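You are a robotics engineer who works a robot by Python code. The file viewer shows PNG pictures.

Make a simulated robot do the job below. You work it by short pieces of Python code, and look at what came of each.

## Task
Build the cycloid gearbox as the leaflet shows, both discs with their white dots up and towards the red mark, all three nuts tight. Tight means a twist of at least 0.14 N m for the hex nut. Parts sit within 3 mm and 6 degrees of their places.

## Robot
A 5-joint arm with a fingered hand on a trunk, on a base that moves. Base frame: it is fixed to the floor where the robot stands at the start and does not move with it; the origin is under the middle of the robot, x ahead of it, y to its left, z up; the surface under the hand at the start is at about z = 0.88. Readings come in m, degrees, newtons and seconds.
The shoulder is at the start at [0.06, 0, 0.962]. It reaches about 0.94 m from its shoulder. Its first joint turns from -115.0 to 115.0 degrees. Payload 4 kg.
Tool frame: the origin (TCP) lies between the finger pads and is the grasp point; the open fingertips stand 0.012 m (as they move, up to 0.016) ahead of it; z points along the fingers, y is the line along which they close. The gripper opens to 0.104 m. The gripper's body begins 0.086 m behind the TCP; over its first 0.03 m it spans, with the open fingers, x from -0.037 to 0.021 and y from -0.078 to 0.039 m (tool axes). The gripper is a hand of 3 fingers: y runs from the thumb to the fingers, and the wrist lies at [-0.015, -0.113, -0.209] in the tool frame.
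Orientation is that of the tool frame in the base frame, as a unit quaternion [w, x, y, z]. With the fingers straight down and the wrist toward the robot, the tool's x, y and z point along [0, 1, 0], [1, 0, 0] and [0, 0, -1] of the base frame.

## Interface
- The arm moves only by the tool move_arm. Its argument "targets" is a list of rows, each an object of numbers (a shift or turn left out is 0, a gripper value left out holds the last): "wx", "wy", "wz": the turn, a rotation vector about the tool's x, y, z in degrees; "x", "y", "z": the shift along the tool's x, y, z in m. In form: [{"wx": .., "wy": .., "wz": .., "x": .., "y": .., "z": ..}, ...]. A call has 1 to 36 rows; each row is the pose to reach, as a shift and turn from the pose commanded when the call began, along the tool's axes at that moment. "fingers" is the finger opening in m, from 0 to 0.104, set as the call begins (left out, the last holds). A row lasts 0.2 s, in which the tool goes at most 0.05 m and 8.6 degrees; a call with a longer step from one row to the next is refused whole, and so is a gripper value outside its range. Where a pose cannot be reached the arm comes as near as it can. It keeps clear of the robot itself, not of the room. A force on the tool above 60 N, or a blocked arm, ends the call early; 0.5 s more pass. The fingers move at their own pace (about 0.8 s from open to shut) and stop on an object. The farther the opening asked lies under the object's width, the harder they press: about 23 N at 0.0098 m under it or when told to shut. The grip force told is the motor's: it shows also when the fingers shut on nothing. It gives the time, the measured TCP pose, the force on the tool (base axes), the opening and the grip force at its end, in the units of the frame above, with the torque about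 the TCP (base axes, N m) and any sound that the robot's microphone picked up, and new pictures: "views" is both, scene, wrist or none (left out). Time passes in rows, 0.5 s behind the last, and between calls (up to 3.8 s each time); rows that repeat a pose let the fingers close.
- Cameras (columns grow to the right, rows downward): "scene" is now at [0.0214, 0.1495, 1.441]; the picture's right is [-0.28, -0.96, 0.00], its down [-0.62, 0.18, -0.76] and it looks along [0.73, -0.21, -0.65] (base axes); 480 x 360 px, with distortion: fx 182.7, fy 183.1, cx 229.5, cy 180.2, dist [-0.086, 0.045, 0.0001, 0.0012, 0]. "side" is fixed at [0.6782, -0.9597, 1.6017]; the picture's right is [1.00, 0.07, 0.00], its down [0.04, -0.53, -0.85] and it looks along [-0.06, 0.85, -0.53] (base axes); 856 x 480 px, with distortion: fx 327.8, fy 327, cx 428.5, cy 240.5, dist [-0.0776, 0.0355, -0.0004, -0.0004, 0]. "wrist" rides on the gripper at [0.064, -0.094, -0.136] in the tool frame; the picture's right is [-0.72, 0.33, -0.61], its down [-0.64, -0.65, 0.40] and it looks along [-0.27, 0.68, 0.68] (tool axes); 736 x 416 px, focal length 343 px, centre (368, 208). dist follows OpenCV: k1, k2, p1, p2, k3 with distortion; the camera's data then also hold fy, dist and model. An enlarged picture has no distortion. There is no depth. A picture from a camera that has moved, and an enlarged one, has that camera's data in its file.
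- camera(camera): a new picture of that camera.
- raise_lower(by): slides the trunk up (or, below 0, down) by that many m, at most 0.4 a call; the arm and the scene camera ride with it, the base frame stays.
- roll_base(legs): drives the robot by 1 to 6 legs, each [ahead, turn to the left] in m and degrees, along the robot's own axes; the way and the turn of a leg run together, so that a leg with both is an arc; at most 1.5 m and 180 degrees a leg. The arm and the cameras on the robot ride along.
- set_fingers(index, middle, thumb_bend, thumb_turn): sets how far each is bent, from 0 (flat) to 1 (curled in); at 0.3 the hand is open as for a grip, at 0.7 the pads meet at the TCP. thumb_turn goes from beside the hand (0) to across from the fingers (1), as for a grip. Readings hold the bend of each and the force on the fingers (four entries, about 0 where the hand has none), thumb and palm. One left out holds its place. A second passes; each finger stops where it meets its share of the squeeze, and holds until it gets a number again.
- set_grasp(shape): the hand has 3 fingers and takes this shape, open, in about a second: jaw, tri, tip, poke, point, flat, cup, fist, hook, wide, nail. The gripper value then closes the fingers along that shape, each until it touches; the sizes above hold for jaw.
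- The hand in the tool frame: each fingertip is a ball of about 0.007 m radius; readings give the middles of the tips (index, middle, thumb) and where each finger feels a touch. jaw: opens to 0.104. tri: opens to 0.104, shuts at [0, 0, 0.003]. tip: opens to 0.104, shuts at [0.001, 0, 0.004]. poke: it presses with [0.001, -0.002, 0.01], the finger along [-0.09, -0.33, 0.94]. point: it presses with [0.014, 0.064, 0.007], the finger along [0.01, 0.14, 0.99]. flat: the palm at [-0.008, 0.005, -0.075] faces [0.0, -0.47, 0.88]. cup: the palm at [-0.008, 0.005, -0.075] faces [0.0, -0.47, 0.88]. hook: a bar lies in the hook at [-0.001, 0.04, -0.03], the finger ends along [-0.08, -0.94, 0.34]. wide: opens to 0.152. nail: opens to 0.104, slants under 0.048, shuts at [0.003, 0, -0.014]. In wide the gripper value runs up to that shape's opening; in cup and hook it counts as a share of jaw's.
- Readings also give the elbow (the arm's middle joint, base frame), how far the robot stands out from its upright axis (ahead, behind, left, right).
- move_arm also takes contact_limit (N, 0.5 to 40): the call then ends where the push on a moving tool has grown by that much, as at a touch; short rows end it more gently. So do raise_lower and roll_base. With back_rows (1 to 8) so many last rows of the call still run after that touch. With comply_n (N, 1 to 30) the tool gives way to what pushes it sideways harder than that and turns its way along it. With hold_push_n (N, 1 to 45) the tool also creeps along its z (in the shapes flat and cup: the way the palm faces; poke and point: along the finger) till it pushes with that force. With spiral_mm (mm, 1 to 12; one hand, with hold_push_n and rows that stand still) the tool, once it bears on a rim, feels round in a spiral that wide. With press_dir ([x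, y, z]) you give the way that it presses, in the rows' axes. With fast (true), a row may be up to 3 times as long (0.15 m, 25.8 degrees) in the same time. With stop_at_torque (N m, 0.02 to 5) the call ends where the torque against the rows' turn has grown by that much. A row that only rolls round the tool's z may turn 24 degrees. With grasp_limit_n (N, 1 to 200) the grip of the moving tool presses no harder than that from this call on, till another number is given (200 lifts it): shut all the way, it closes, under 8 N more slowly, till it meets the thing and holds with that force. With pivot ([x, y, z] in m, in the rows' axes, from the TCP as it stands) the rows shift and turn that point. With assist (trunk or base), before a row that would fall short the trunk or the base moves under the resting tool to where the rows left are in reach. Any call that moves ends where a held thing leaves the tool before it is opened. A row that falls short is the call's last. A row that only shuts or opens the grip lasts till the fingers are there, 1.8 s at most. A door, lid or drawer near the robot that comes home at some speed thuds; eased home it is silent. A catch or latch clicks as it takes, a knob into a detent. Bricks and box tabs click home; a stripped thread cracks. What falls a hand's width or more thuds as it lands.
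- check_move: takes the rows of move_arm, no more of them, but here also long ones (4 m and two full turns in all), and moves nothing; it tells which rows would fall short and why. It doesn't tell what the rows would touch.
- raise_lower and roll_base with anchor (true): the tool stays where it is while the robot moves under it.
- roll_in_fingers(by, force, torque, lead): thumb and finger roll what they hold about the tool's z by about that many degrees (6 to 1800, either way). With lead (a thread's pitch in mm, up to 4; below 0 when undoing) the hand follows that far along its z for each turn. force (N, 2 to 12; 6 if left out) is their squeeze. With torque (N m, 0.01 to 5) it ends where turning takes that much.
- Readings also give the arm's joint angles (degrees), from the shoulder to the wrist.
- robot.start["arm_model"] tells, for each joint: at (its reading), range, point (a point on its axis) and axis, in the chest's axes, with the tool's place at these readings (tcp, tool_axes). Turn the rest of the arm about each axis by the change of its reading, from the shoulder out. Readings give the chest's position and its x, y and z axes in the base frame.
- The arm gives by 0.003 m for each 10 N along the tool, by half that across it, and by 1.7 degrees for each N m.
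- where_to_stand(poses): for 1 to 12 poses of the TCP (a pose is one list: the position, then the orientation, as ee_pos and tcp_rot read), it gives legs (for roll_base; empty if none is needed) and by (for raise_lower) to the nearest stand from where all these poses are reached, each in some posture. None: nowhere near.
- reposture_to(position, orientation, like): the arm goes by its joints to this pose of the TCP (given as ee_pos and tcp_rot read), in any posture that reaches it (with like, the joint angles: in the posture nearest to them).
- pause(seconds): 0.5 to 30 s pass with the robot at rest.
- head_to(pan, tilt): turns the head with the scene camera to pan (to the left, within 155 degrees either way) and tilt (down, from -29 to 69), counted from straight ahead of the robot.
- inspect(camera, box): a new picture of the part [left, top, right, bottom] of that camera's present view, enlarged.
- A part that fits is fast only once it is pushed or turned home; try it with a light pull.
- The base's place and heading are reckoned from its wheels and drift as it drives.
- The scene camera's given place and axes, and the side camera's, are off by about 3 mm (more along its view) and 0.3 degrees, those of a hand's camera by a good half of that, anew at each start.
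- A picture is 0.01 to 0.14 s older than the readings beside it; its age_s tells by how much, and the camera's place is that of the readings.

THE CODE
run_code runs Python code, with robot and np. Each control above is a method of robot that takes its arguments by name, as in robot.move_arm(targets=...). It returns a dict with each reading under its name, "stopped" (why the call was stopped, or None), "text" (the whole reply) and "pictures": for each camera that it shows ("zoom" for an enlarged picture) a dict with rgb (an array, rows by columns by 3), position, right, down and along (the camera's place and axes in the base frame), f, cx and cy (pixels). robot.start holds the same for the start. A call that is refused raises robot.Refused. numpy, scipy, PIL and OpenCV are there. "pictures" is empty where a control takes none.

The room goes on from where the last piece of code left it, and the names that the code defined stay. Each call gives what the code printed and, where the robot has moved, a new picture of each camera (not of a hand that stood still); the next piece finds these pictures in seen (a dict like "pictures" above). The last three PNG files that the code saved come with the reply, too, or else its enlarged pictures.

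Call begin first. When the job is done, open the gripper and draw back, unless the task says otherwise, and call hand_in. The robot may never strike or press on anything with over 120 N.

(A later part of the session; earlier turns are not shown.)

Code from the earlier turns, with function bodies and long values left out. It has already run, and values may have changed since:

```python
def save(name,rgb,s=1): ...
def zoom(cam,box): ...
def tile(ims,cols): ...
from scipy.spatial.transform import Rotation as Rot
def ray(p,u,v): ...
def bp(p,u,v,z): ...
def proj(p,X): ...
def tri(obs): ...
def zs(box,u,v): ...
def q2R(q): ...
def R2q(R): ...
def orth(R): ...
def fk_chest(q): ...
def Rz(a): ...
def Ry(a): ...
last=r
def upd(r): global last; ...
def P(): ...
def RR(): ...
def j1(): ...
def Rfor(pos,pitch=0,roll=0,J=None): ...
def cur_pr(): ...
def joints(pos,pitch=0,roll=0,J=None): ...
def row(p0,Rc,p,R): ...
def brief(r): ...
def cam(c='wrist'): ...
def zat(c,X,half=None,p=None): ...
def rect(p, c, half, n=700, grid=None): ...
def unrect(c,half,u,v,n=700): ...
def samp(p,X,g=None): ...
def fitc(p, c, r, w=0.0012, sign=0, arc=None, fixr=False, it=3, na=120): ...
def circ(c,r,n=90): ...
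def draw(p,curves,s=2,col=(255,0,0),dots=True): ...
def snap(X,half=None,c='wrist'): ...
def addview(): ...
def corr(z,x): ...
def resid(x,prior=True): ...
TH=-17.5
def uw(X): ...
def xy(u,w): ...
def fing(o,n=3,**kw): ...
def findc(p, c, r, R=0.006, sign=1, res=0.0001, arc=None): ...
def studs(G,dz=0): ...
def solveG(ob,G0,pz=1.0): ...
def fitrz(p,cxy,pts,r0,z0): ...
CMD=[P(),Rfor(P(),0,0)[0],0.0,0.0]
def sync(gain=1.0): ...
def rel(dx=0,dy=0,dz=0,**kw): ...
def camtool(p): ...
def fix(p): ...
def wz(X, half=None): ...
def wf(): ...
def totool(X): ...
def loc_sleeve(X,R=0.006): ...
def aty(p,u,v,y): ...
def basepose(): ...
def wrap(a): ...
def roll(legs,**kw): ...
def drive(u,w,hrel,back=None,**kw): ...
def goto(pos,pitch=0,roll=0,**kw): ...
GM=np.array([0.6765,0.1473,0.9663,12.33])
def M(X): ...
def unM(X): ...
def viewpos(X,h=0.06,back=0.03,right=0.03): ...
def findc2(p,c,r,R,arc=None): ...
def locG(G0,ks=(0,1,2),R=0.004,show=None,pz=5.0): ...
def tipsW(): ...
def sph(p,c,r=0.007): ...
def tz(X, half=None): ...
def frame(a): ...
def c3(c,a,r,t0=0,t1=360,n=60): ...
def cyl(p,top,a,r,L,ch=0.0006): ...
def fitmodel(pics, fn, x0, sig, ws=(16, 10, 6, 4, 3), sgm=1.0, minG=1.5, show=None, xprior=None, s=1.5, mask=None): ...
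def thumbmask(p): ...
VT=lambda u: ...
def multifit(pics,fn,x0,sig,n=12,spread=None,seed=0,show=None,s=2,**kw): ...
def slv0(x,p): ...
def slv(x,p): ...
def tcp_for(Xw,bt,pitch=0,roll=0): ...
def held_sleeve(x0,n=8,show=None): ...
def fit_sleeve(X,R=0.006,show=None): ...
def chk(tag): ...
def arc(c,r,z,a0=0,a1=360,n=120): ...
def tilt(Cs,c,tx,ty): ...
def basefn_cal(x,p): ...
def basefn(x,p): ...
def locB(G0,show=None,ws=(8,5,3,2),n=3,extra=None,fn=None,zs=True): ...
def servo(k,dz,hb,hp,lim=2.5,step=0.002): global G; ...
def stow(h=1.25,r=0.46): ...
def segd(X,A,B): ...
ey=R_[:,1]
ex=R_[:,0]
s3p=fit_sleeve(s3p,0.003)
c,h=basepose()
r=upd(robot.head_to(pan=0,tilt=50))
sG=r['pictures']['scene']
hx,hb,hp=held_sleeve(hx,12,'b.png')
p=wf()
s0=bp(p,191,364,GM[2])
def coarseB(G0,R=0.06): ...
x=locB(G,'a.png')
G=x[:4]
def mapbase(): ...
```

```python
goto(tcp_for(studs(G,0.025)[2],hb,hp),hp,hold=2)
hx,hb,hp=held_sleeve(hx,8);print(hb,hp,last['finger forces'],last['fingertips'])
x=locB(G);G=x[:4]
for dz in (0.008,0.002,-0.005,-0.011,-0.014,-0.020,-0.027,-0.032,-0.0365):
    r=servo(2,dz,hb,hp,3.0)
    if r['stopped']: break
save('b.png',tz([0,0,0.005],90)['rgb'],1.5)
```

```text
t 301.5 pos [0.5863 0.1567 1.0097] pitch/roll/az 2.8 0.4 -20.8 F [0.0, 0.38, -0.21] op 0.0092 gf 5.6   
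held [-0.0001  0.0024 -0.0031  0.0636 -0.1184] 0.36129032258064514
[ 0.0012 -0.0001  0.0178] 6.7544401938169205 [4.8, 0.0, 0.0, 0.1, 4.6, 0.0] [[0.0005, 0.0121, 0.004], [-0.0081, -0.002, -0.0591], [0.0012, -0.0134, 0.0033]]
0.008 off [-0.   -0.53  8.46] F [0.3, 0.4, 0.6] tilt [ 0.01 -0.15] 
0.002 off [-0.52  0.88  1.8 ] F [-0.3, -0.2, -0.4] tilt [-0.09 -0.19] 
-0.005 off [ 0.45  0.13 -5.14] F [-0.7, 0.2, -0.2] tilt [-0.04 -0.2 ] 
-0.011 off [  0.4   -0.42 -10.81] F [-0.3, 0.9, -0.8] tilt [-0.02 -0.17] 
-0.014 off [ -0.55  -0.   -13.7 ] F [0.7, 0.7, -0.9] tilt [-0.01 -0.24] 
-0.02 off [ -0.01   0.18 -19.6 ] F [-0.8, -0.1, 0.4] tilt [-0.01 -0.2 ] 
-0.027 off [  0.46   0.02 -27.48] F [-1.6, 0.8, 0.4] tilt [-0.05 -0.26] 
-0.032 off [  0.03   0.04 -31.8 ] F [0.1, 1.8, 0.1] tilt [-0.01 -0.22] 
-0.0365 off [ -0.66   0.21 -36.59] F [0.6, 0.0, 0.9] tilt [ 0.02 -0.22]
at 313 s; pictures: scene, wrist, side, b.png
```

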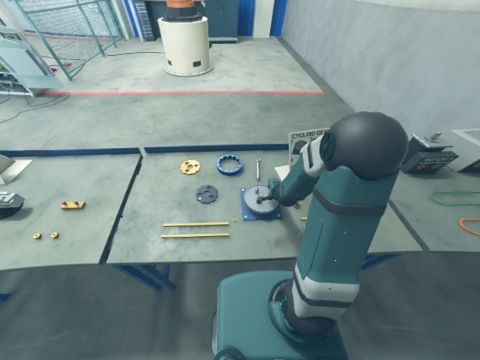

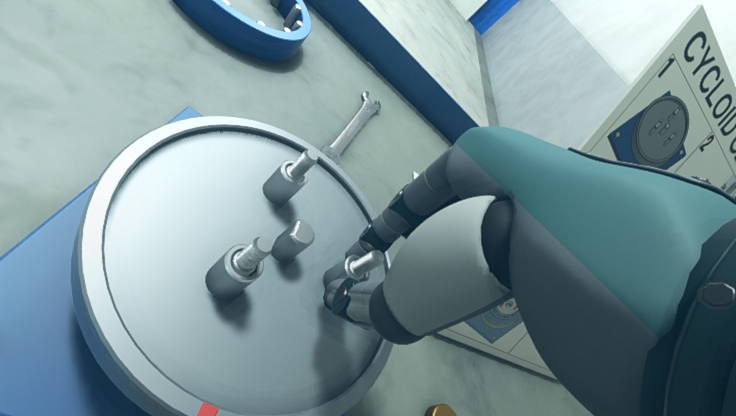

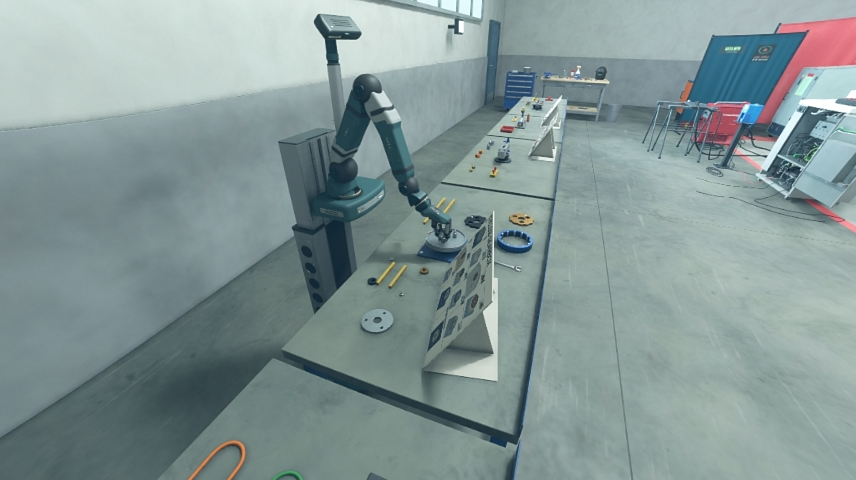

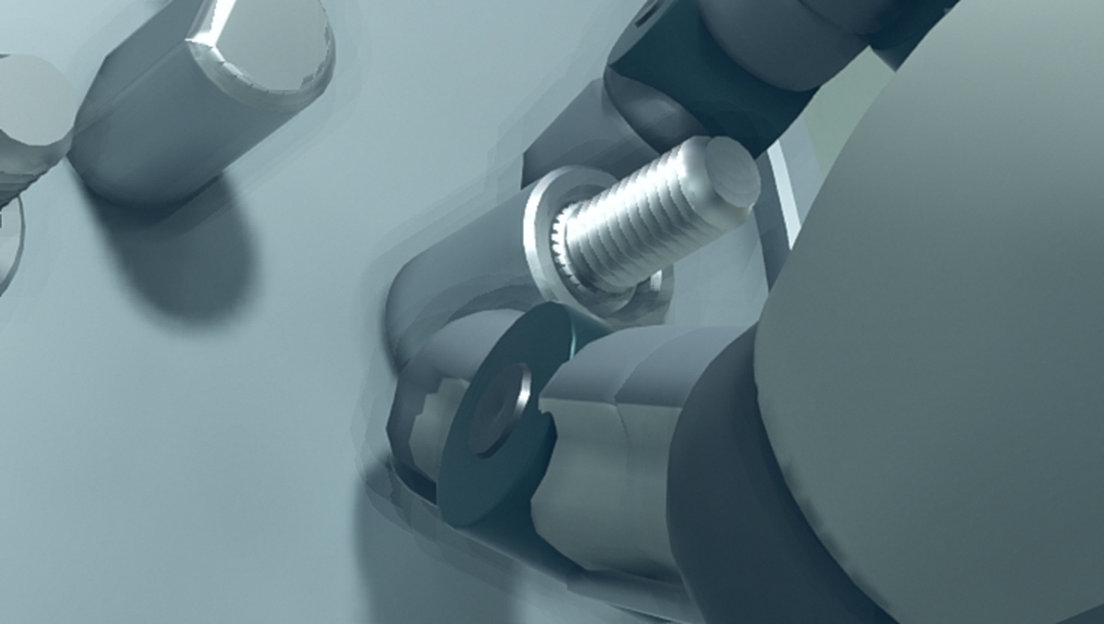

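```python
r=fing(0.025,5);brief(r);print(r['finger forces'])
r=rel(0,0,0.05,step=0.008,contact_limit=4)
goto(viewpos(G[:3]),0,hold=2)
x=locB(G);print(x);G=x[:4]
save('a.png',wz(G[:3]-[0,0,0.02],110)['rgb'],1.5)
ocp=M([0.603,-0.015,0.889]);print(joints(ocp))
goto(ocp+[0,0,0.13],0,fingers=0.045)
goto(ocp+[0,0,0.05],0,hold=2)
zo2=wz(ocp);save('b.png',zo2['rgb'],2)
```

```text
t 314.6 pos [0.5837 0.1547 0.9479] pitch/roll/az 6.8 -0.0 -21.1 F [0.34, 0.26, 0.12] op 0.0265 gf 0.0   
[0.0, 0.1, 0.1, 0.0, 0.1, 0.0]
t 317.0 pos [0.5825 0.1541 0.9965] pitch/roll/az 6.8 -0.1 -21.3 F [-0.5, -0.2, -0.6] op 0.0265 gf 0.1   
t 317.9 pos [0.5575 0.1687 1.025 ] pitch/roll/az -0.1 0.2 -20.5 F [-0.47, 0.02, 0.31] op 0.0265 gf 0.0   
[ 0.5945  0.1877  0.9669 14.7849 -0.001  -0.004 ]
[-39.4223  31.3898 133.0078 -21.3976   0.    ]
t 319.5 pos [0.532  0.0192 1.0198] pitch/roll/az -0.0 0.0 -39.3 F [0.2, -0.1, 0.2] op 0.0447 gf 0.1   
t 320.7 pos [0.5277 0.0216 0.9422] pitch/roll/az 0.2 -0.1 -39.5 F [0.24, -0.13, -0.05] op 0.0447 gf 0.0
at 321 s; pictures: scene, wrist, side, a.png, b.png
```

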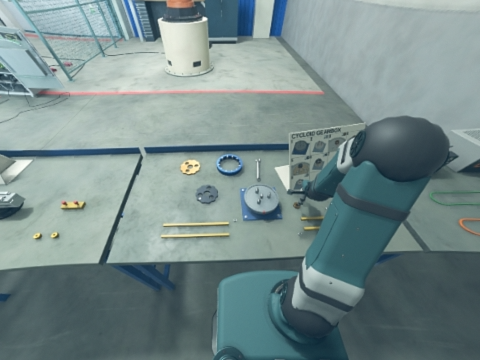

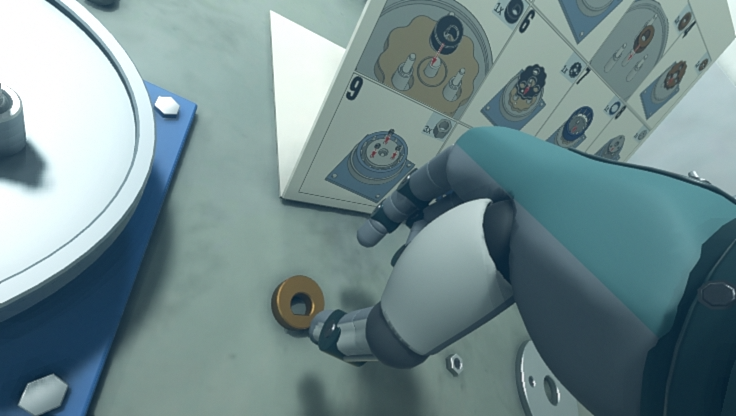

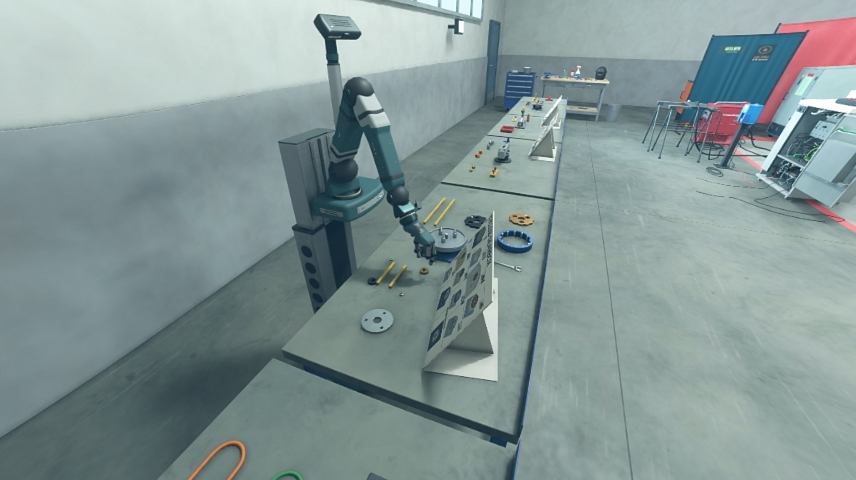

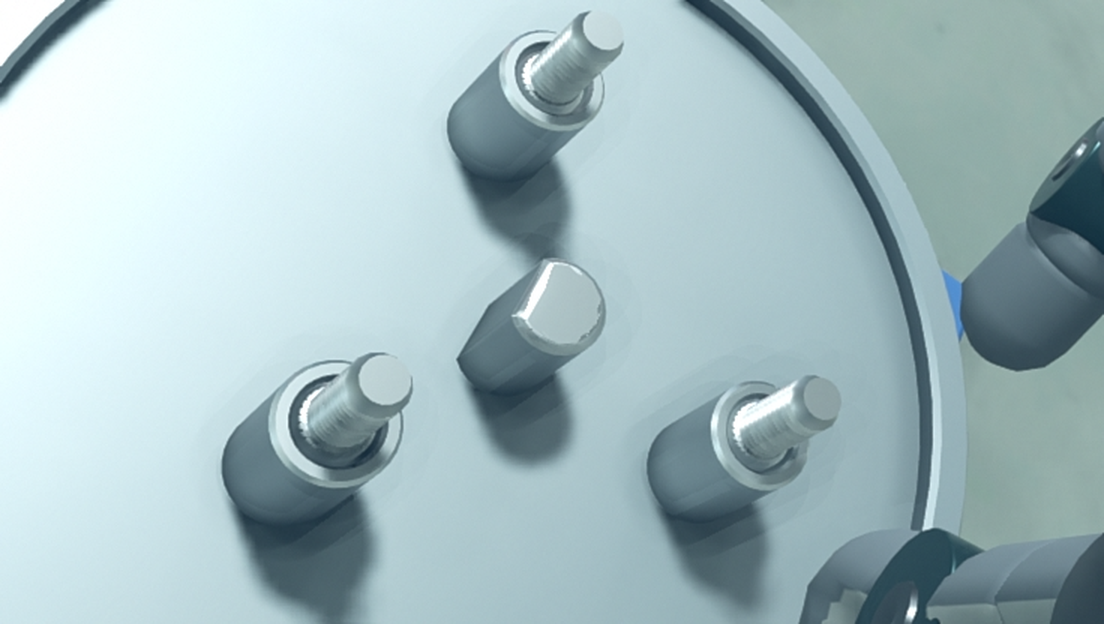

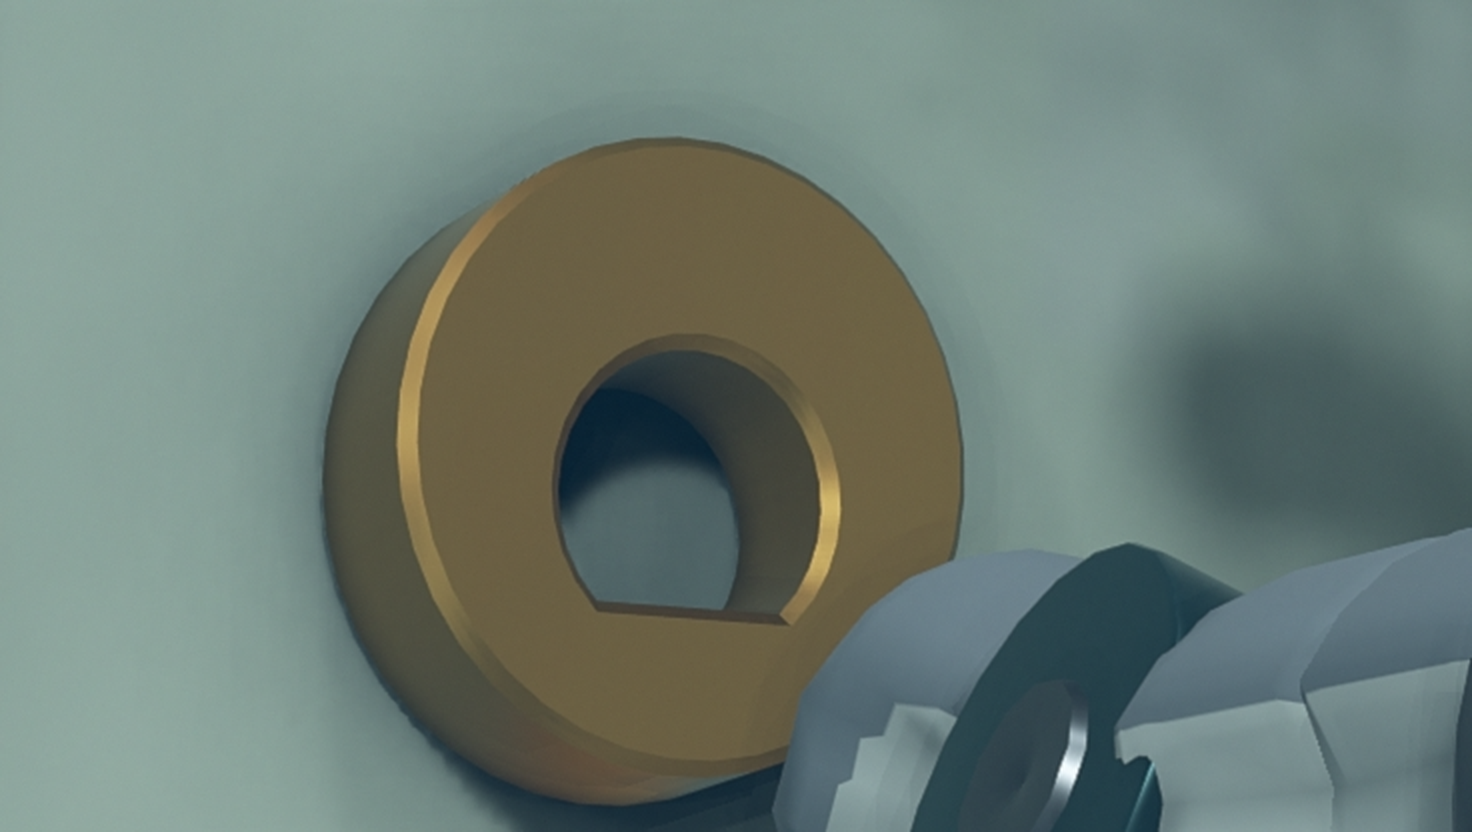

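```python
def body(x): return Rot.from_rotvec([x[4],x[5],0]).as_matrix()@Rz(x[3]),np.array(x[:3])
def place(Cs,x):
    R,t=body(x);return [C@R.T+t for C in Cs]
def viewang(x,p,c=(0,0)):
    R,t=body(x);v=R.T@(p['position']-t);return np.degrees(np.arctan2(v[1]-c[1],v[0]-c[0])),np.hypot(v[0]-c[0],v[1]-c[1])
def dshape(cx,r,df,z,n=50):
    h=np.degrees(np.arccos(df/r));yy=np.sqrt(r*r-df*df)*np.linspace(-0.9,0.9,24)
    return [arc([cx,0],r,z,h+3,357-h,n),np.stack([np.full(24,cx+df),yy,np.full(24,z)],1)]
CP=dict(R=0.016,T=0.010,ch=0.0006,rh=0.0074,df=0.0054,e=0.0025)
def camfn(sgn,P_=None):
    # local +x is the flat's direction; the hole lies at sgn*e along it
    def fn(x,p):
        d=dict(CP)
        if len(x)>6: d.update(zip(('T','ch','rh','df','e'),x[6:]))
        a,dd=viewang(x,p);h=np.degrees(np.arccos(min(d['R']/dd,1)));cx=sgn*d['e']
        Cs=[arc([0,0],d['R']-d['ch'],0,n=90),arc([0,0],d['R'],-d['ch'],a-100,a+100,50),arc([0,0],d['R'],-d['T']+d['ch'],a-h+3,a+h-3,40)]
        Cs+=dshape(cx,d['rh']+d['ch'],d['df']+d['ch'],0)+dshape(cx,d['rh'],d['df'],-d['ch'])
        return place(Cs,x)
    return fn
c,sc=findc(zo2,ocp,0.0157,0.008,0);print(c)
x,q=multifit([zo2],camfn(1),np.r_[c,169.5,0,0,0.010,0.0006,0.0074,0.0054,0.0025],[.001,.001,.001,3,.003,.003,.001,.0002,.0005,.0005,.0005],n=12,spread=[.0003,.0003,0,2,0,0,.0004,.0001,.0002,.0002,.0002],ws=(8,5,3,2),minG=1.0,show='a.png')
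print(x[:6],x[6:]*1e3,q)
```

```text
[0.5269 0.0248 0.889 ]
[  0.5271   0.0237   0.887  169.6975   0.0004  -0.0005] [8.5012 0.0218 7.3498 5.3958 2.5079] 0.9054878048780488
at 321 s; pictures: a.png
```

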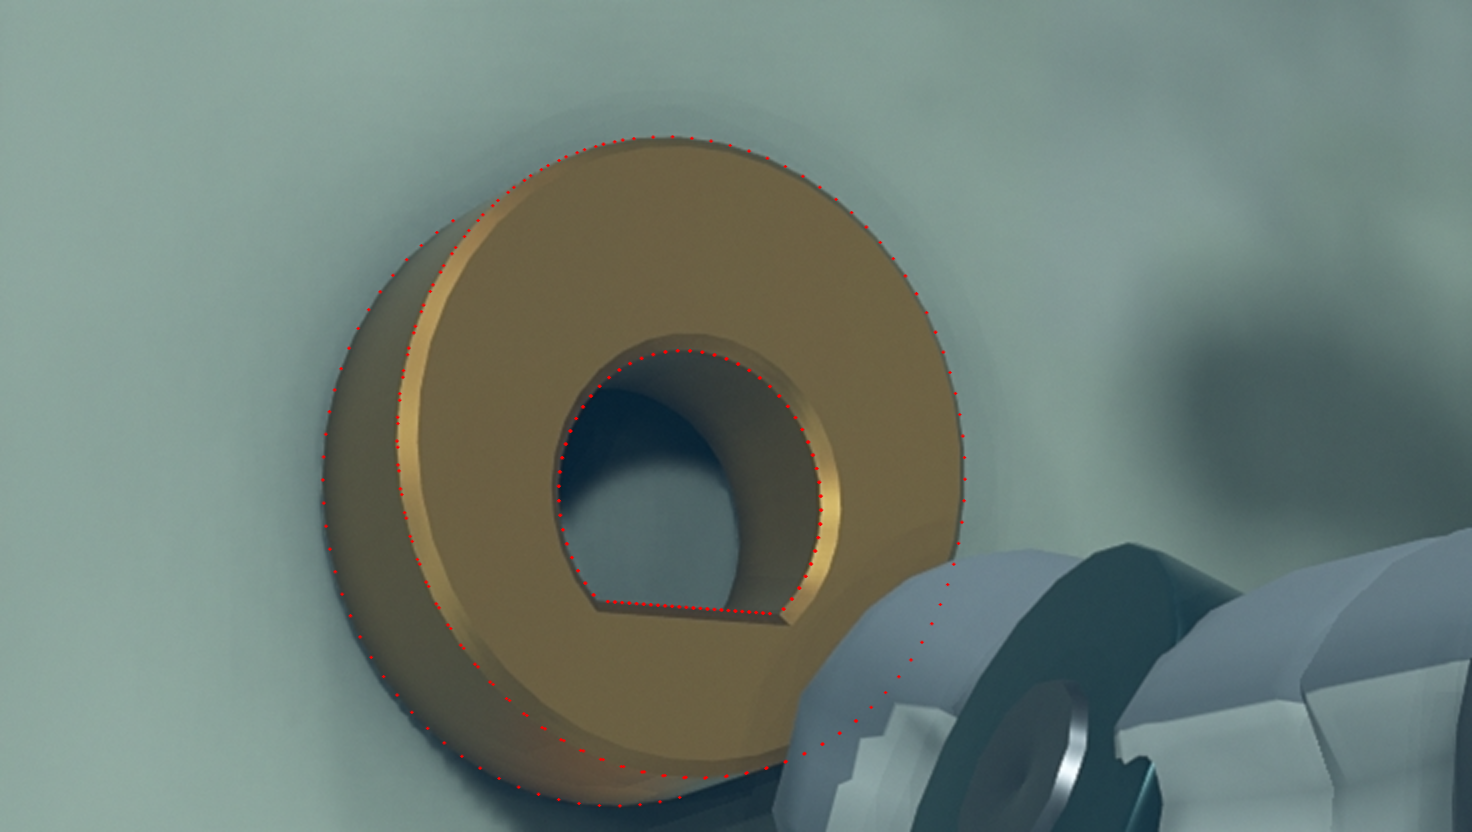

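```python
CP.update(T=0.0097,rh=0.00735)
def fit_cam(x0,sgn,n=6,tl=0.004,show=None,dy=2,R=0,mask=None,sz=0.001,half=None):
    x0=np.array(x0,float);z=wz(x0[:3]-[0,0,0.003],half)
    if R>0:
        c,sc=findc(z,x0[:3]-[0,0,0.0006],0.016,R,0);x0[:2]=c[:2]
    fn=camfn(sgn)
    if dy>10:
        best=None
        for a in np.arange(-dy,dy+1,10):
            xi=x0.copy();xi[3]+=a;o=fitmodel([z],fn,xi,[.001,.001,sz,5,tl,tl],ws=(12,8,5,3),minG=0.8)
            if best is None or o[1]>best[1]: best=o
        x0=best[0];dy=2
    x,q=multifit([z],fn,x0,[.0015,.0015,sz,5,tl,tl],n=n,spread=[.0004,.0004,0,dy,0,0],ws=(9,6,4,3,2),minG=0.8,show=show,s=1.5,mask=mask)
    az=Rfor(CMD[0],CMD[2],CMD[3])[1]
    print('cam',x[:3],'yaw %.1f rel %.1f tilt'%(x[3],wrap(x[3]-az)),np.degrees(x[4:]).round(1),'tool',(totool(x[:3])*1e3).round(1),'q %.2f'%q);return x
oc=fit_cam(np.r_[0.5268,0.0240,0.888,169.7,0,0],1)
goto([oc[0],oc[1],0.91],0,hold=2,gain=0)
oc=fit_cam(oc,1,R=0.003)
r=goto([oc[0],oc[1],0.886],0,step=0.002,contact_limit=2.0,gain=0);print(r['finger forces'],r.get('touch'))
oc=fit_cam(oc,1,R=0.003,show='a.png')
```

```text
cam [0.5271 0.0239 0.8881] yaw 168.9 rel -151.7 tilt [-0.1 -0.1] tool [ 0.8 -1.8 51.9] q 0.65
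t 321.5 pos [0.5276 0.0228 0.9116] pitch/roll/az 0.2 0.0 -39.4 F [-0.34, -0.17, -0.67] op 0.0447 gf 0.1   
cam [0.5266 0.0235 0.8883] yaw 169.2 rel -151.4 tilt [-0.1 -0.1] tool [-0.6 -0.2 21.7] q 0.63
t 324.4 pos [0.5272 0.0238 0.8926] pitch/roll/az 0.1 0.1 -39.3 F [1.1, 0.4, 2.0] op 0.0451 gf 0.2 STOP: stopped in row 12: the force on the tool changed by as much as was asked; the commanded pose now lies on the row's line, as far along as the tool got 
[1.3, 0.0, 0.0, 0.0, 0.1, 0.0] [[0.0026, 0.0317, 0.0122], None, None]
cam [0.5279 0.0227 0.8892] yaw 169.8 rel -150.8 tilt [-0.1 -0.2] tool [0.1 1.5 3.4] q 0.70
at 324 s; pictures: scene, wrist, side, a.png
```

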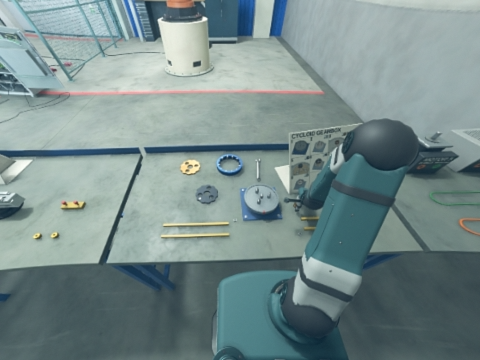

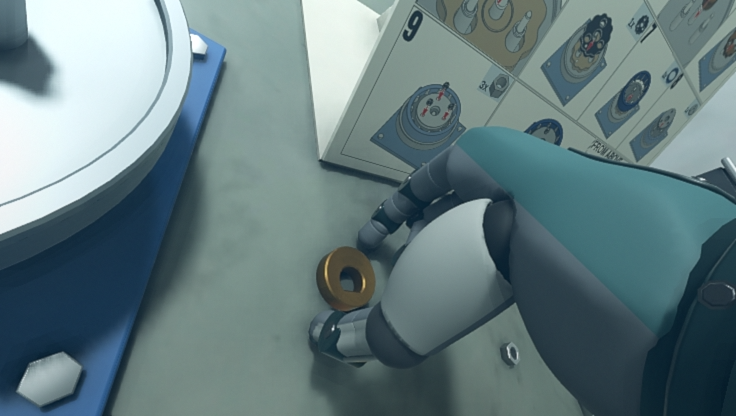

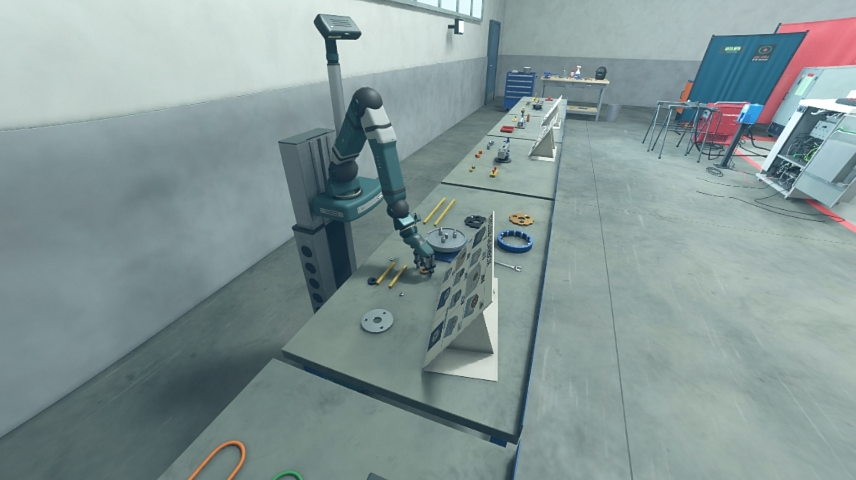

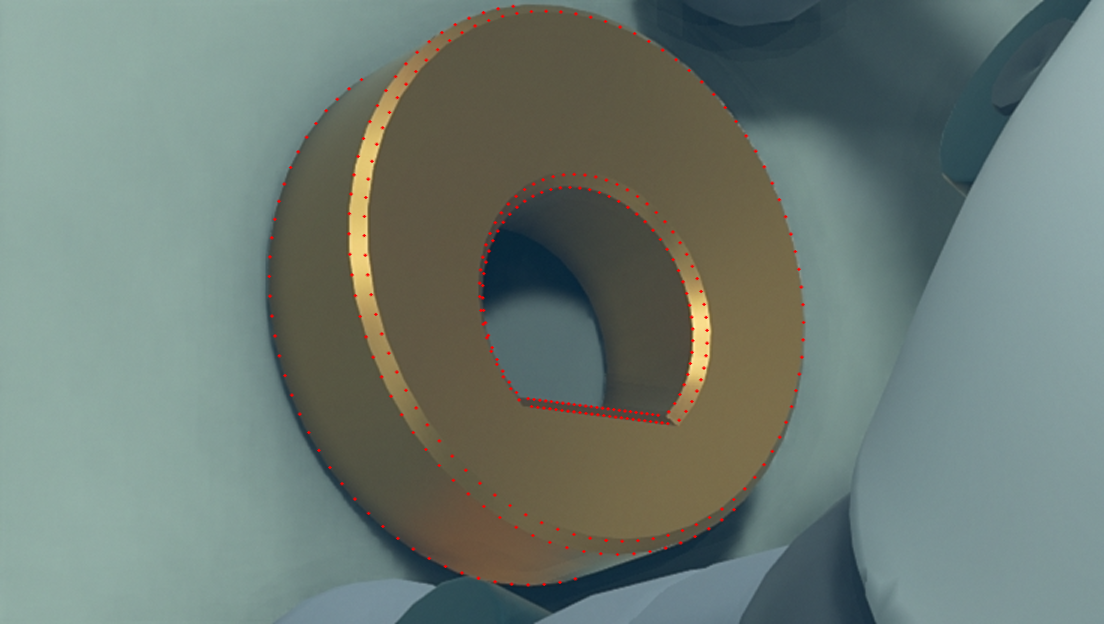

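```python
d=oc[:3]-CMD[0];rel(d[0],d[1],0.0003,hold=2)
r=upd(robot.roll_in_fingers(by=30,force=4));print(r['text'])
xi=oc.copy();xi[3]-=20;oc=fit_cam(xi,1,R=0.006,dy=30,show='a.png')
```

```text
t 325.3 pos [0.5279 0.0231 0.8922] pitch/roll/az 0.2 0.1 -39.3 F [-0.2, -0.46, 0.4] op 0.0454 gf 0.0   
clock: 332.9
ee_pos: [0.528, 0.0231, 0.8926]
tcp_rot: [0.0, 0.904, 0.427, 0.0]
wrist_force: [0.3, 0.3, 1.4]
mean force: [0.1, -0.06, 0.29]
torque: [0.0, 0.03, 0.0]
opening: 0.0349
grasp_force: 0.1
shape: tip
bend: [0.57, 0.93, 0.58, 1.0]
finger forces: [0.0, 0.0, 0.0, 0.1, 0.5, 0.0]
fingertips: [[0.0065, 0.0233, 0.0045], [-0.0094, -0.0026, -0.0478], [-0.0066, -0.0263, 0.0033]]
touch: [-, -, [-0.0041, -0.0301, 0.0115]]
joint angles: [22.1, 30.7, 0.0, 133.3, 0.0, -21.0, 0.1]
elbow: [0.325, 0.1702, 1.4317]
trunk travel left (down, up): [-0.672, 0.318]
robot x, y, heading: [0.1113, 0.3191, -17.2]
stands out: [0.537, 0.286, 0.326, 0.326]
chest position: [0.1106, 0.3166, 1.1594]
chest axes: [[0.9554, -0.2953, 0.0], [0.2953, 0.9554, -0.0001], [0.0, 0.0001, 1.0]]
head pan, tilt: [0.0, 49.9]
fingers rolled: 29.0
strokes: 2
cam [0.528  0.0231 0.8893] yaw 124.4 rel 163.8 tilt [-0.  -0.2] tool [ 0.3 -0.2  3.6] q 0.62
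at 333 s; pictures: scene, wrist, side, a.png
```

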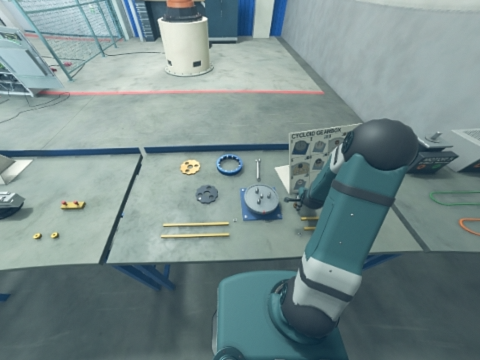

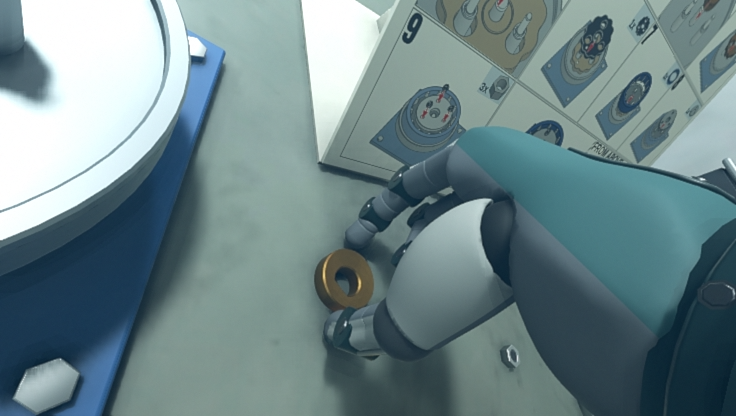

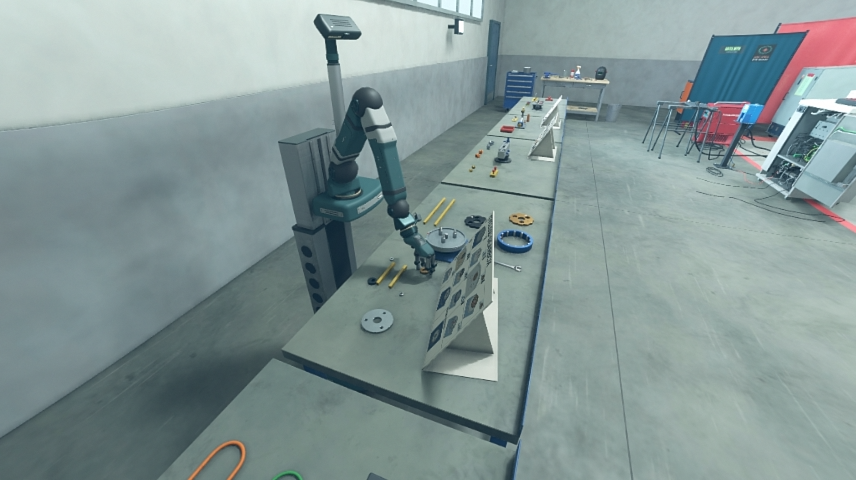

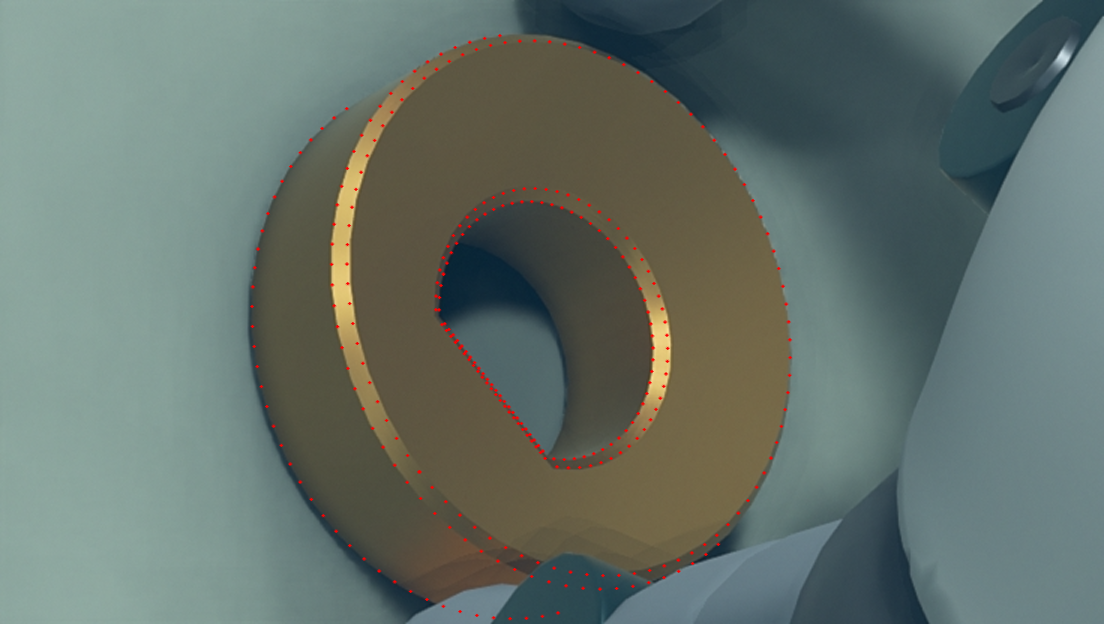

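```python
def relyaw(x): return wrap(x[3]-Rfor(x[:3],0,0)[1])
def want_cam(sgn):
    f=np.radians(G[3]+60);c=np.array([G[0]-sgn*0.0025*np.cos(f),G[1]-sgn*0.0025*np.sin(f),G[2]]);return wrap(G[3]+60-Rfor(c)[1])
print(want_cam(1),relyaw(oc))
need=wrap(relyaw(oc)-want_cam(1))
r=upd(robot.roll_in_fingers(by=float(need/1.53),force=4));print(r['fingers rolled'],r['strokes'],r['fingertips'],r['stopped'])
xi=oc.copy();xi[3]-=need;oc=fit_cam(xi,1,R=0.006,dy=20,show='a.png');print(relyaw(oc))
```

```text
91.67220622164166 163.76248090581777
49.0 3 [[0.0038, 0.0258, 0.0038], [-0.0088, -0.0041, -0.0483], [-0.006, -0.023, 0.0042]] None
cam [0.5299 0.0228 0.8889] yaw 51.2 rel 90.6 tilt [-0.  -0.2] tool [1.3 1.5 4. ] q 0.66
90.39025054082197
at 342 s; pictures: scene, wrist, side, a.png
```

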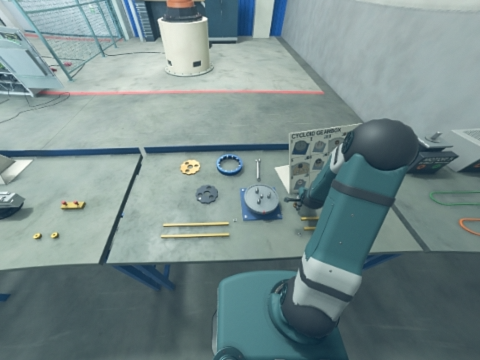

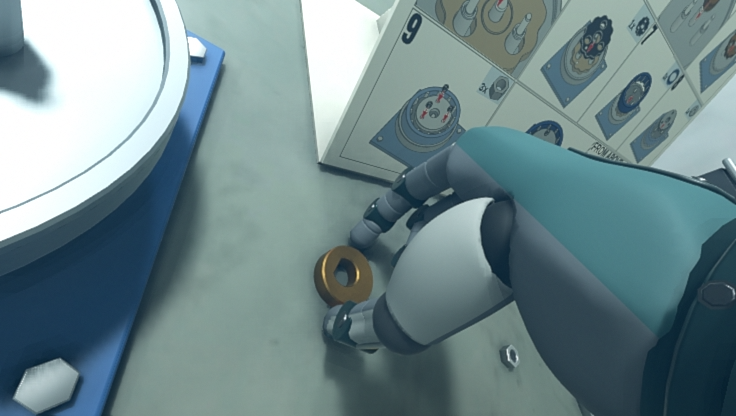

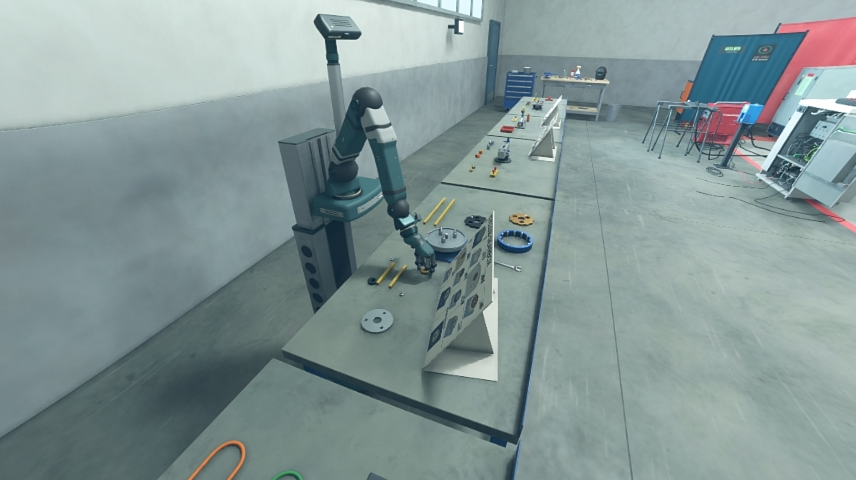

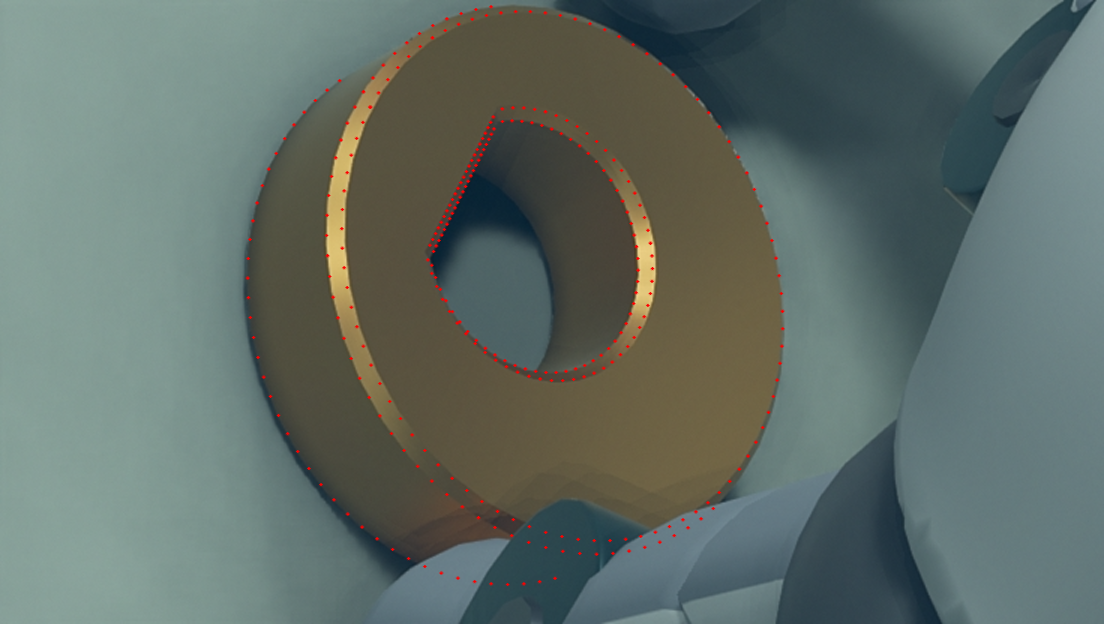

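```python
r=rel(0,0,0.002,fingers=0.046,hold=4);print(r['fingertips'])
oc=fit_cam(oc,1,R=0.003)
r=goto([oc[0],oc[1],CMD[0][2]],0,hold=1,gain=0)
r=rel(0,0,-0.004,step=0.001,contact_limit=2.0);print(r['finger forces'],r.get('touch'))
oc=fit_cam(oc,1,R=0.003)
r=fing(0.0,8,grasp_limit_n=5);brief(r);print(r['finger forces'],r.get('touch'),r['fingertips'])
oc=fit_cam(oc,1,tl=0.03)
r=rel(0,0,0.012,step=0.003,hold=2);print(r['finger forces'],r.get('touch'))
xi=oc.copy();xi[2]+=0.012;oc=fit_cam(xi,1,tl=0.05,n=10,show='a.png')
```

```text
t 342.9 pos [0.5284 0.0232 0.8938] pitch/roll/az -0.0 0.1 -39.3 F [-0.08, 0.06, 0.13] op 0.0466 gf 0.1   
[[-0.0006, 0.03, 0.0032], [-0.0077, -0.0046, -0.0472], [0.0004, -0.0309, 0.0029]]
cam [0.5299 0.0229 0.8895] yaw 51.1 rel 90.5 tilt [-0.1 -0.2] tool [1.3 1.4 5.4] q 0.69
t 343.5 pos [0.5303 0.0228 0.8943] pitch/roll/az -0.0 0.3 -39.1 F [0.2, -0.2, 0.9] op 0.0466 gf 0.1   
t 344.9 pos [0.5292 0.0224 0.8918] pitch/roll/az 0.2 0.1 -39.3 F [0.6, 0.3, 1.6] op 0.0468 gf 0.1 STOP: stopped in row 4: the force on the tool changed by as much as was asked; the commanded pose now lies on the row's line, as far along as the tool got 
[1.3, 0.0, 0.0, 0.1, 0.1, 0.1] [[0.0022, 0.0321, 0.0117], None, None]
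cam [0.5301 0.0234 0.8886] yaw 51.4 rel 90.6 tilt [-0.  -0.2] tool [ 0.6 -0.2  3.2] q 0.69
t 347.7 pos [0.529  0.0221 0.8921] pitch/roll/az 0.2 0.1 -39.3 F [0.05, -0.34, 1.52] op 0.0278 gf 4.9   
[5.9, 0.0, 0.0, 0.0, 4.2, 0.0] [[0.0018, 0.0164, 0.0062], None, [-0.0001, -0.0167, 0.0032]] [[-0.0003, 0.0192, 0.004], [-0.0081, -0.0043, -0.0557], [0.0009, -0.0235, 0.0029]]
cam [0.5305 0.0238 0.8885] yaw 51.4 rel 90.6 tilt [-0.1 -0.1] tool [ 1.1 -0.1  3.3] q 0.63
t 349.0 pos [0.5303 0.0227 0.9037] pitch/roll/az -0.0 0.2 -39.1 F [0.15, -0.21, -0.79] op 0.0272 gf 4.8   
[4.1, 0.0, 0.1, 0.0, 4.1, 0.1] [[-0.0006, 0.0141, 0.0045], None, [0.0015, -0.0166, 0.0023]]
cam [0.5305 0.0241 0.9006] yaw 51.0 rel 90.2 tilt [-0.1  0.3] tool [ 1.3 -0.3  3.2] q 0.67
at 349 s; pictures: scene, wrist, side, a.png
```

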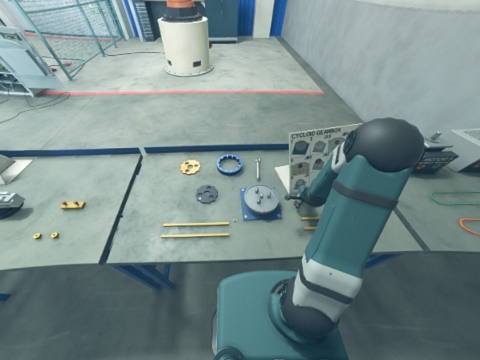

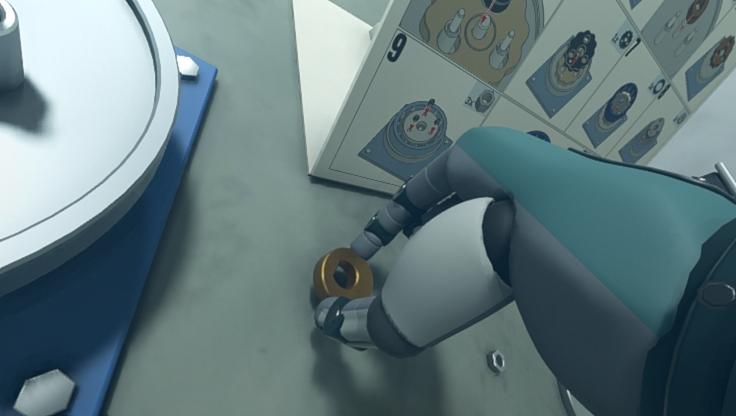

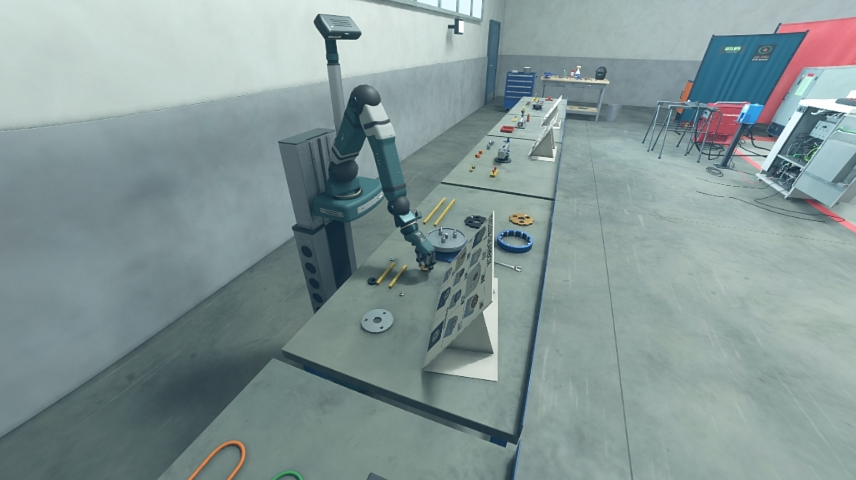

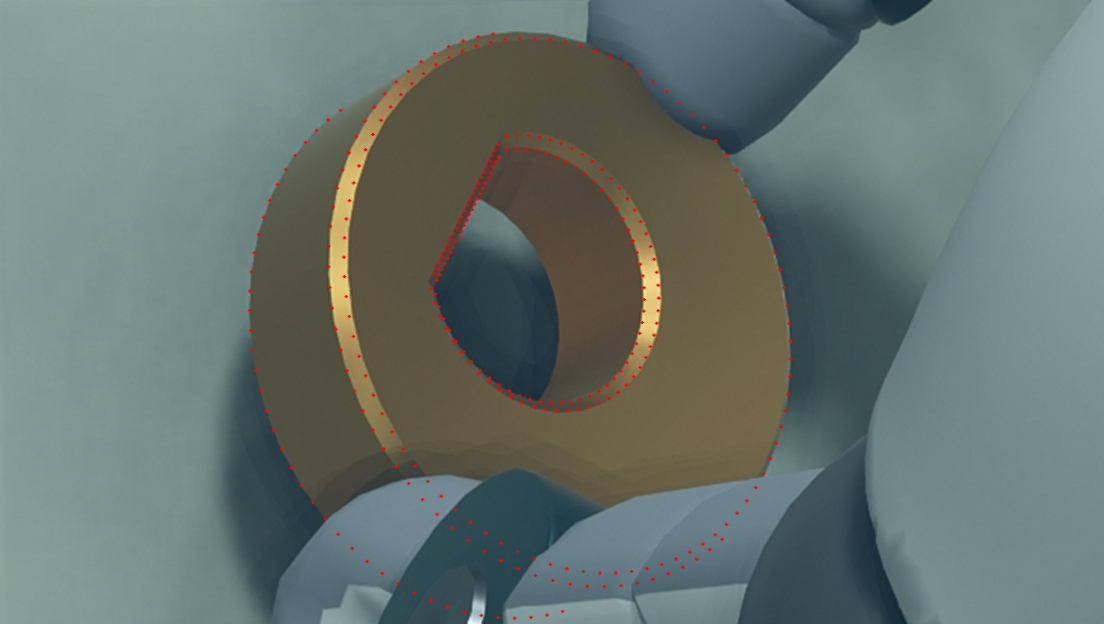

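```python
def toheld(x):
    R,t=body(x);return CMD[1].T@R,totool(t)
def fromheld(H):
    R=CMD[1]@H[0];t=CMD[0]+CMD[1]@H[1];n=R[:,2];ax=np.cross([0,0,1],n);s=np.linalg.norm(ax);rv=ax/(s+1e-12)*np.arctan2(s,n[2])
    Q=Rot.from_rotvec(rv).as_matrix().T@R;return np.r_[t,np.degrees(np.arctan2(Q[1,0],Q[0,0])),rv[:2]]
H=toheld(oc)
SHAFT=-0.0165;FLOOR=-0.0375
def cam_step(dz,sgn,lim=2.5,step=0.002,free=False,show=None,pitch=0):
    # dz: height of the cam's underside against the stud tops
    global G,H
    hb=H[1]+H[0]@[sgn*0.0025,0,-CP['T']]
    tg=tcp_for([G[0],G[1],G[2]+dz],hb,pitch)
    r=goto(tg,pitch,hold=2,gain=0,quiet=True) if free else goto(tg,pitch,step=step,contact_limit=lim,gain=0,quiet=True)
    G=locB(G)[:4];x=fit_cam(fromheld(H),sgn,tl=0.05,n=4,show=show,half=70);H=toheld(x);hb=H[1]+H[0]@[sgn*0.0025,0,-CP['T']]
    print('  >',dz,'off',((CMD[0]+CMD[1]@hb-G[:3])*1e3).round(2),'dyaw %.1f'%wrap(x[3]-G[3]-60),'F',r['wrist_force'],'STOP' if r['stopped'] else '');return r
rel(0,0,0.11,step=0.015)
goto([G[0],G[1],1.015],0,step=0.015)
cam_step(0.010,1,free=True)
cam_step(-0.004,1,step=0.004)
cam_step(SHAFT+0.003,1,step=0.003,show='a.png')
save('b.png',zat('side',P(),72)['rgb'])
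```

```text
t 351.0 pos [0.5302 0.0234 1.0133] pitch/roll/az 0.2 0.3 -39.1 F [0.1, -0.6, -0.2] op 0.0272 gf 5.6   
t 354.0 pos [0.5947 0.1881 1.0166] pitch/roll/az 0.1 -0.1 -16.5 F [1.1, -0.2, -0.7] op 0.0271 gf 4.9   
cam [0.5937 0.1853 0.9866] yaw 70.1 rel 87.2 tilt [ 0.6 -0.5] tool [ 1.3 -0.4  3.3] q 0.68
  > 0.01 off [-1.2  -0.33 11.03] dyaw -4.6 F [0.3, -0.5, -0.6] 
cam [0.5952 0.1855 0.9712] yaw 73.1 rel 90.1 tilt [ 0.  -0.3] tool [ 1.3 -0.1  3.6] q 0.67
  > -0.004 off [ 0.36 -0.38 -4.4 ] dyaw -1.6 F [0.0, -0.7, -1.0] 
cam [0.5945 0.186  0.9624] yaw 70.6 rel 87.5 tilt [ 0.5 -0.7] tool [ 1.3 -0.4  3.3] q 0.67
  > -0.013500000000000002 off [ -0.09   0.28 -14.07] dyaw -4.2 F [1.0, -0.1, -0.6]
at 358 s; pictures: scene, wrist, side, a.png, b.png
```

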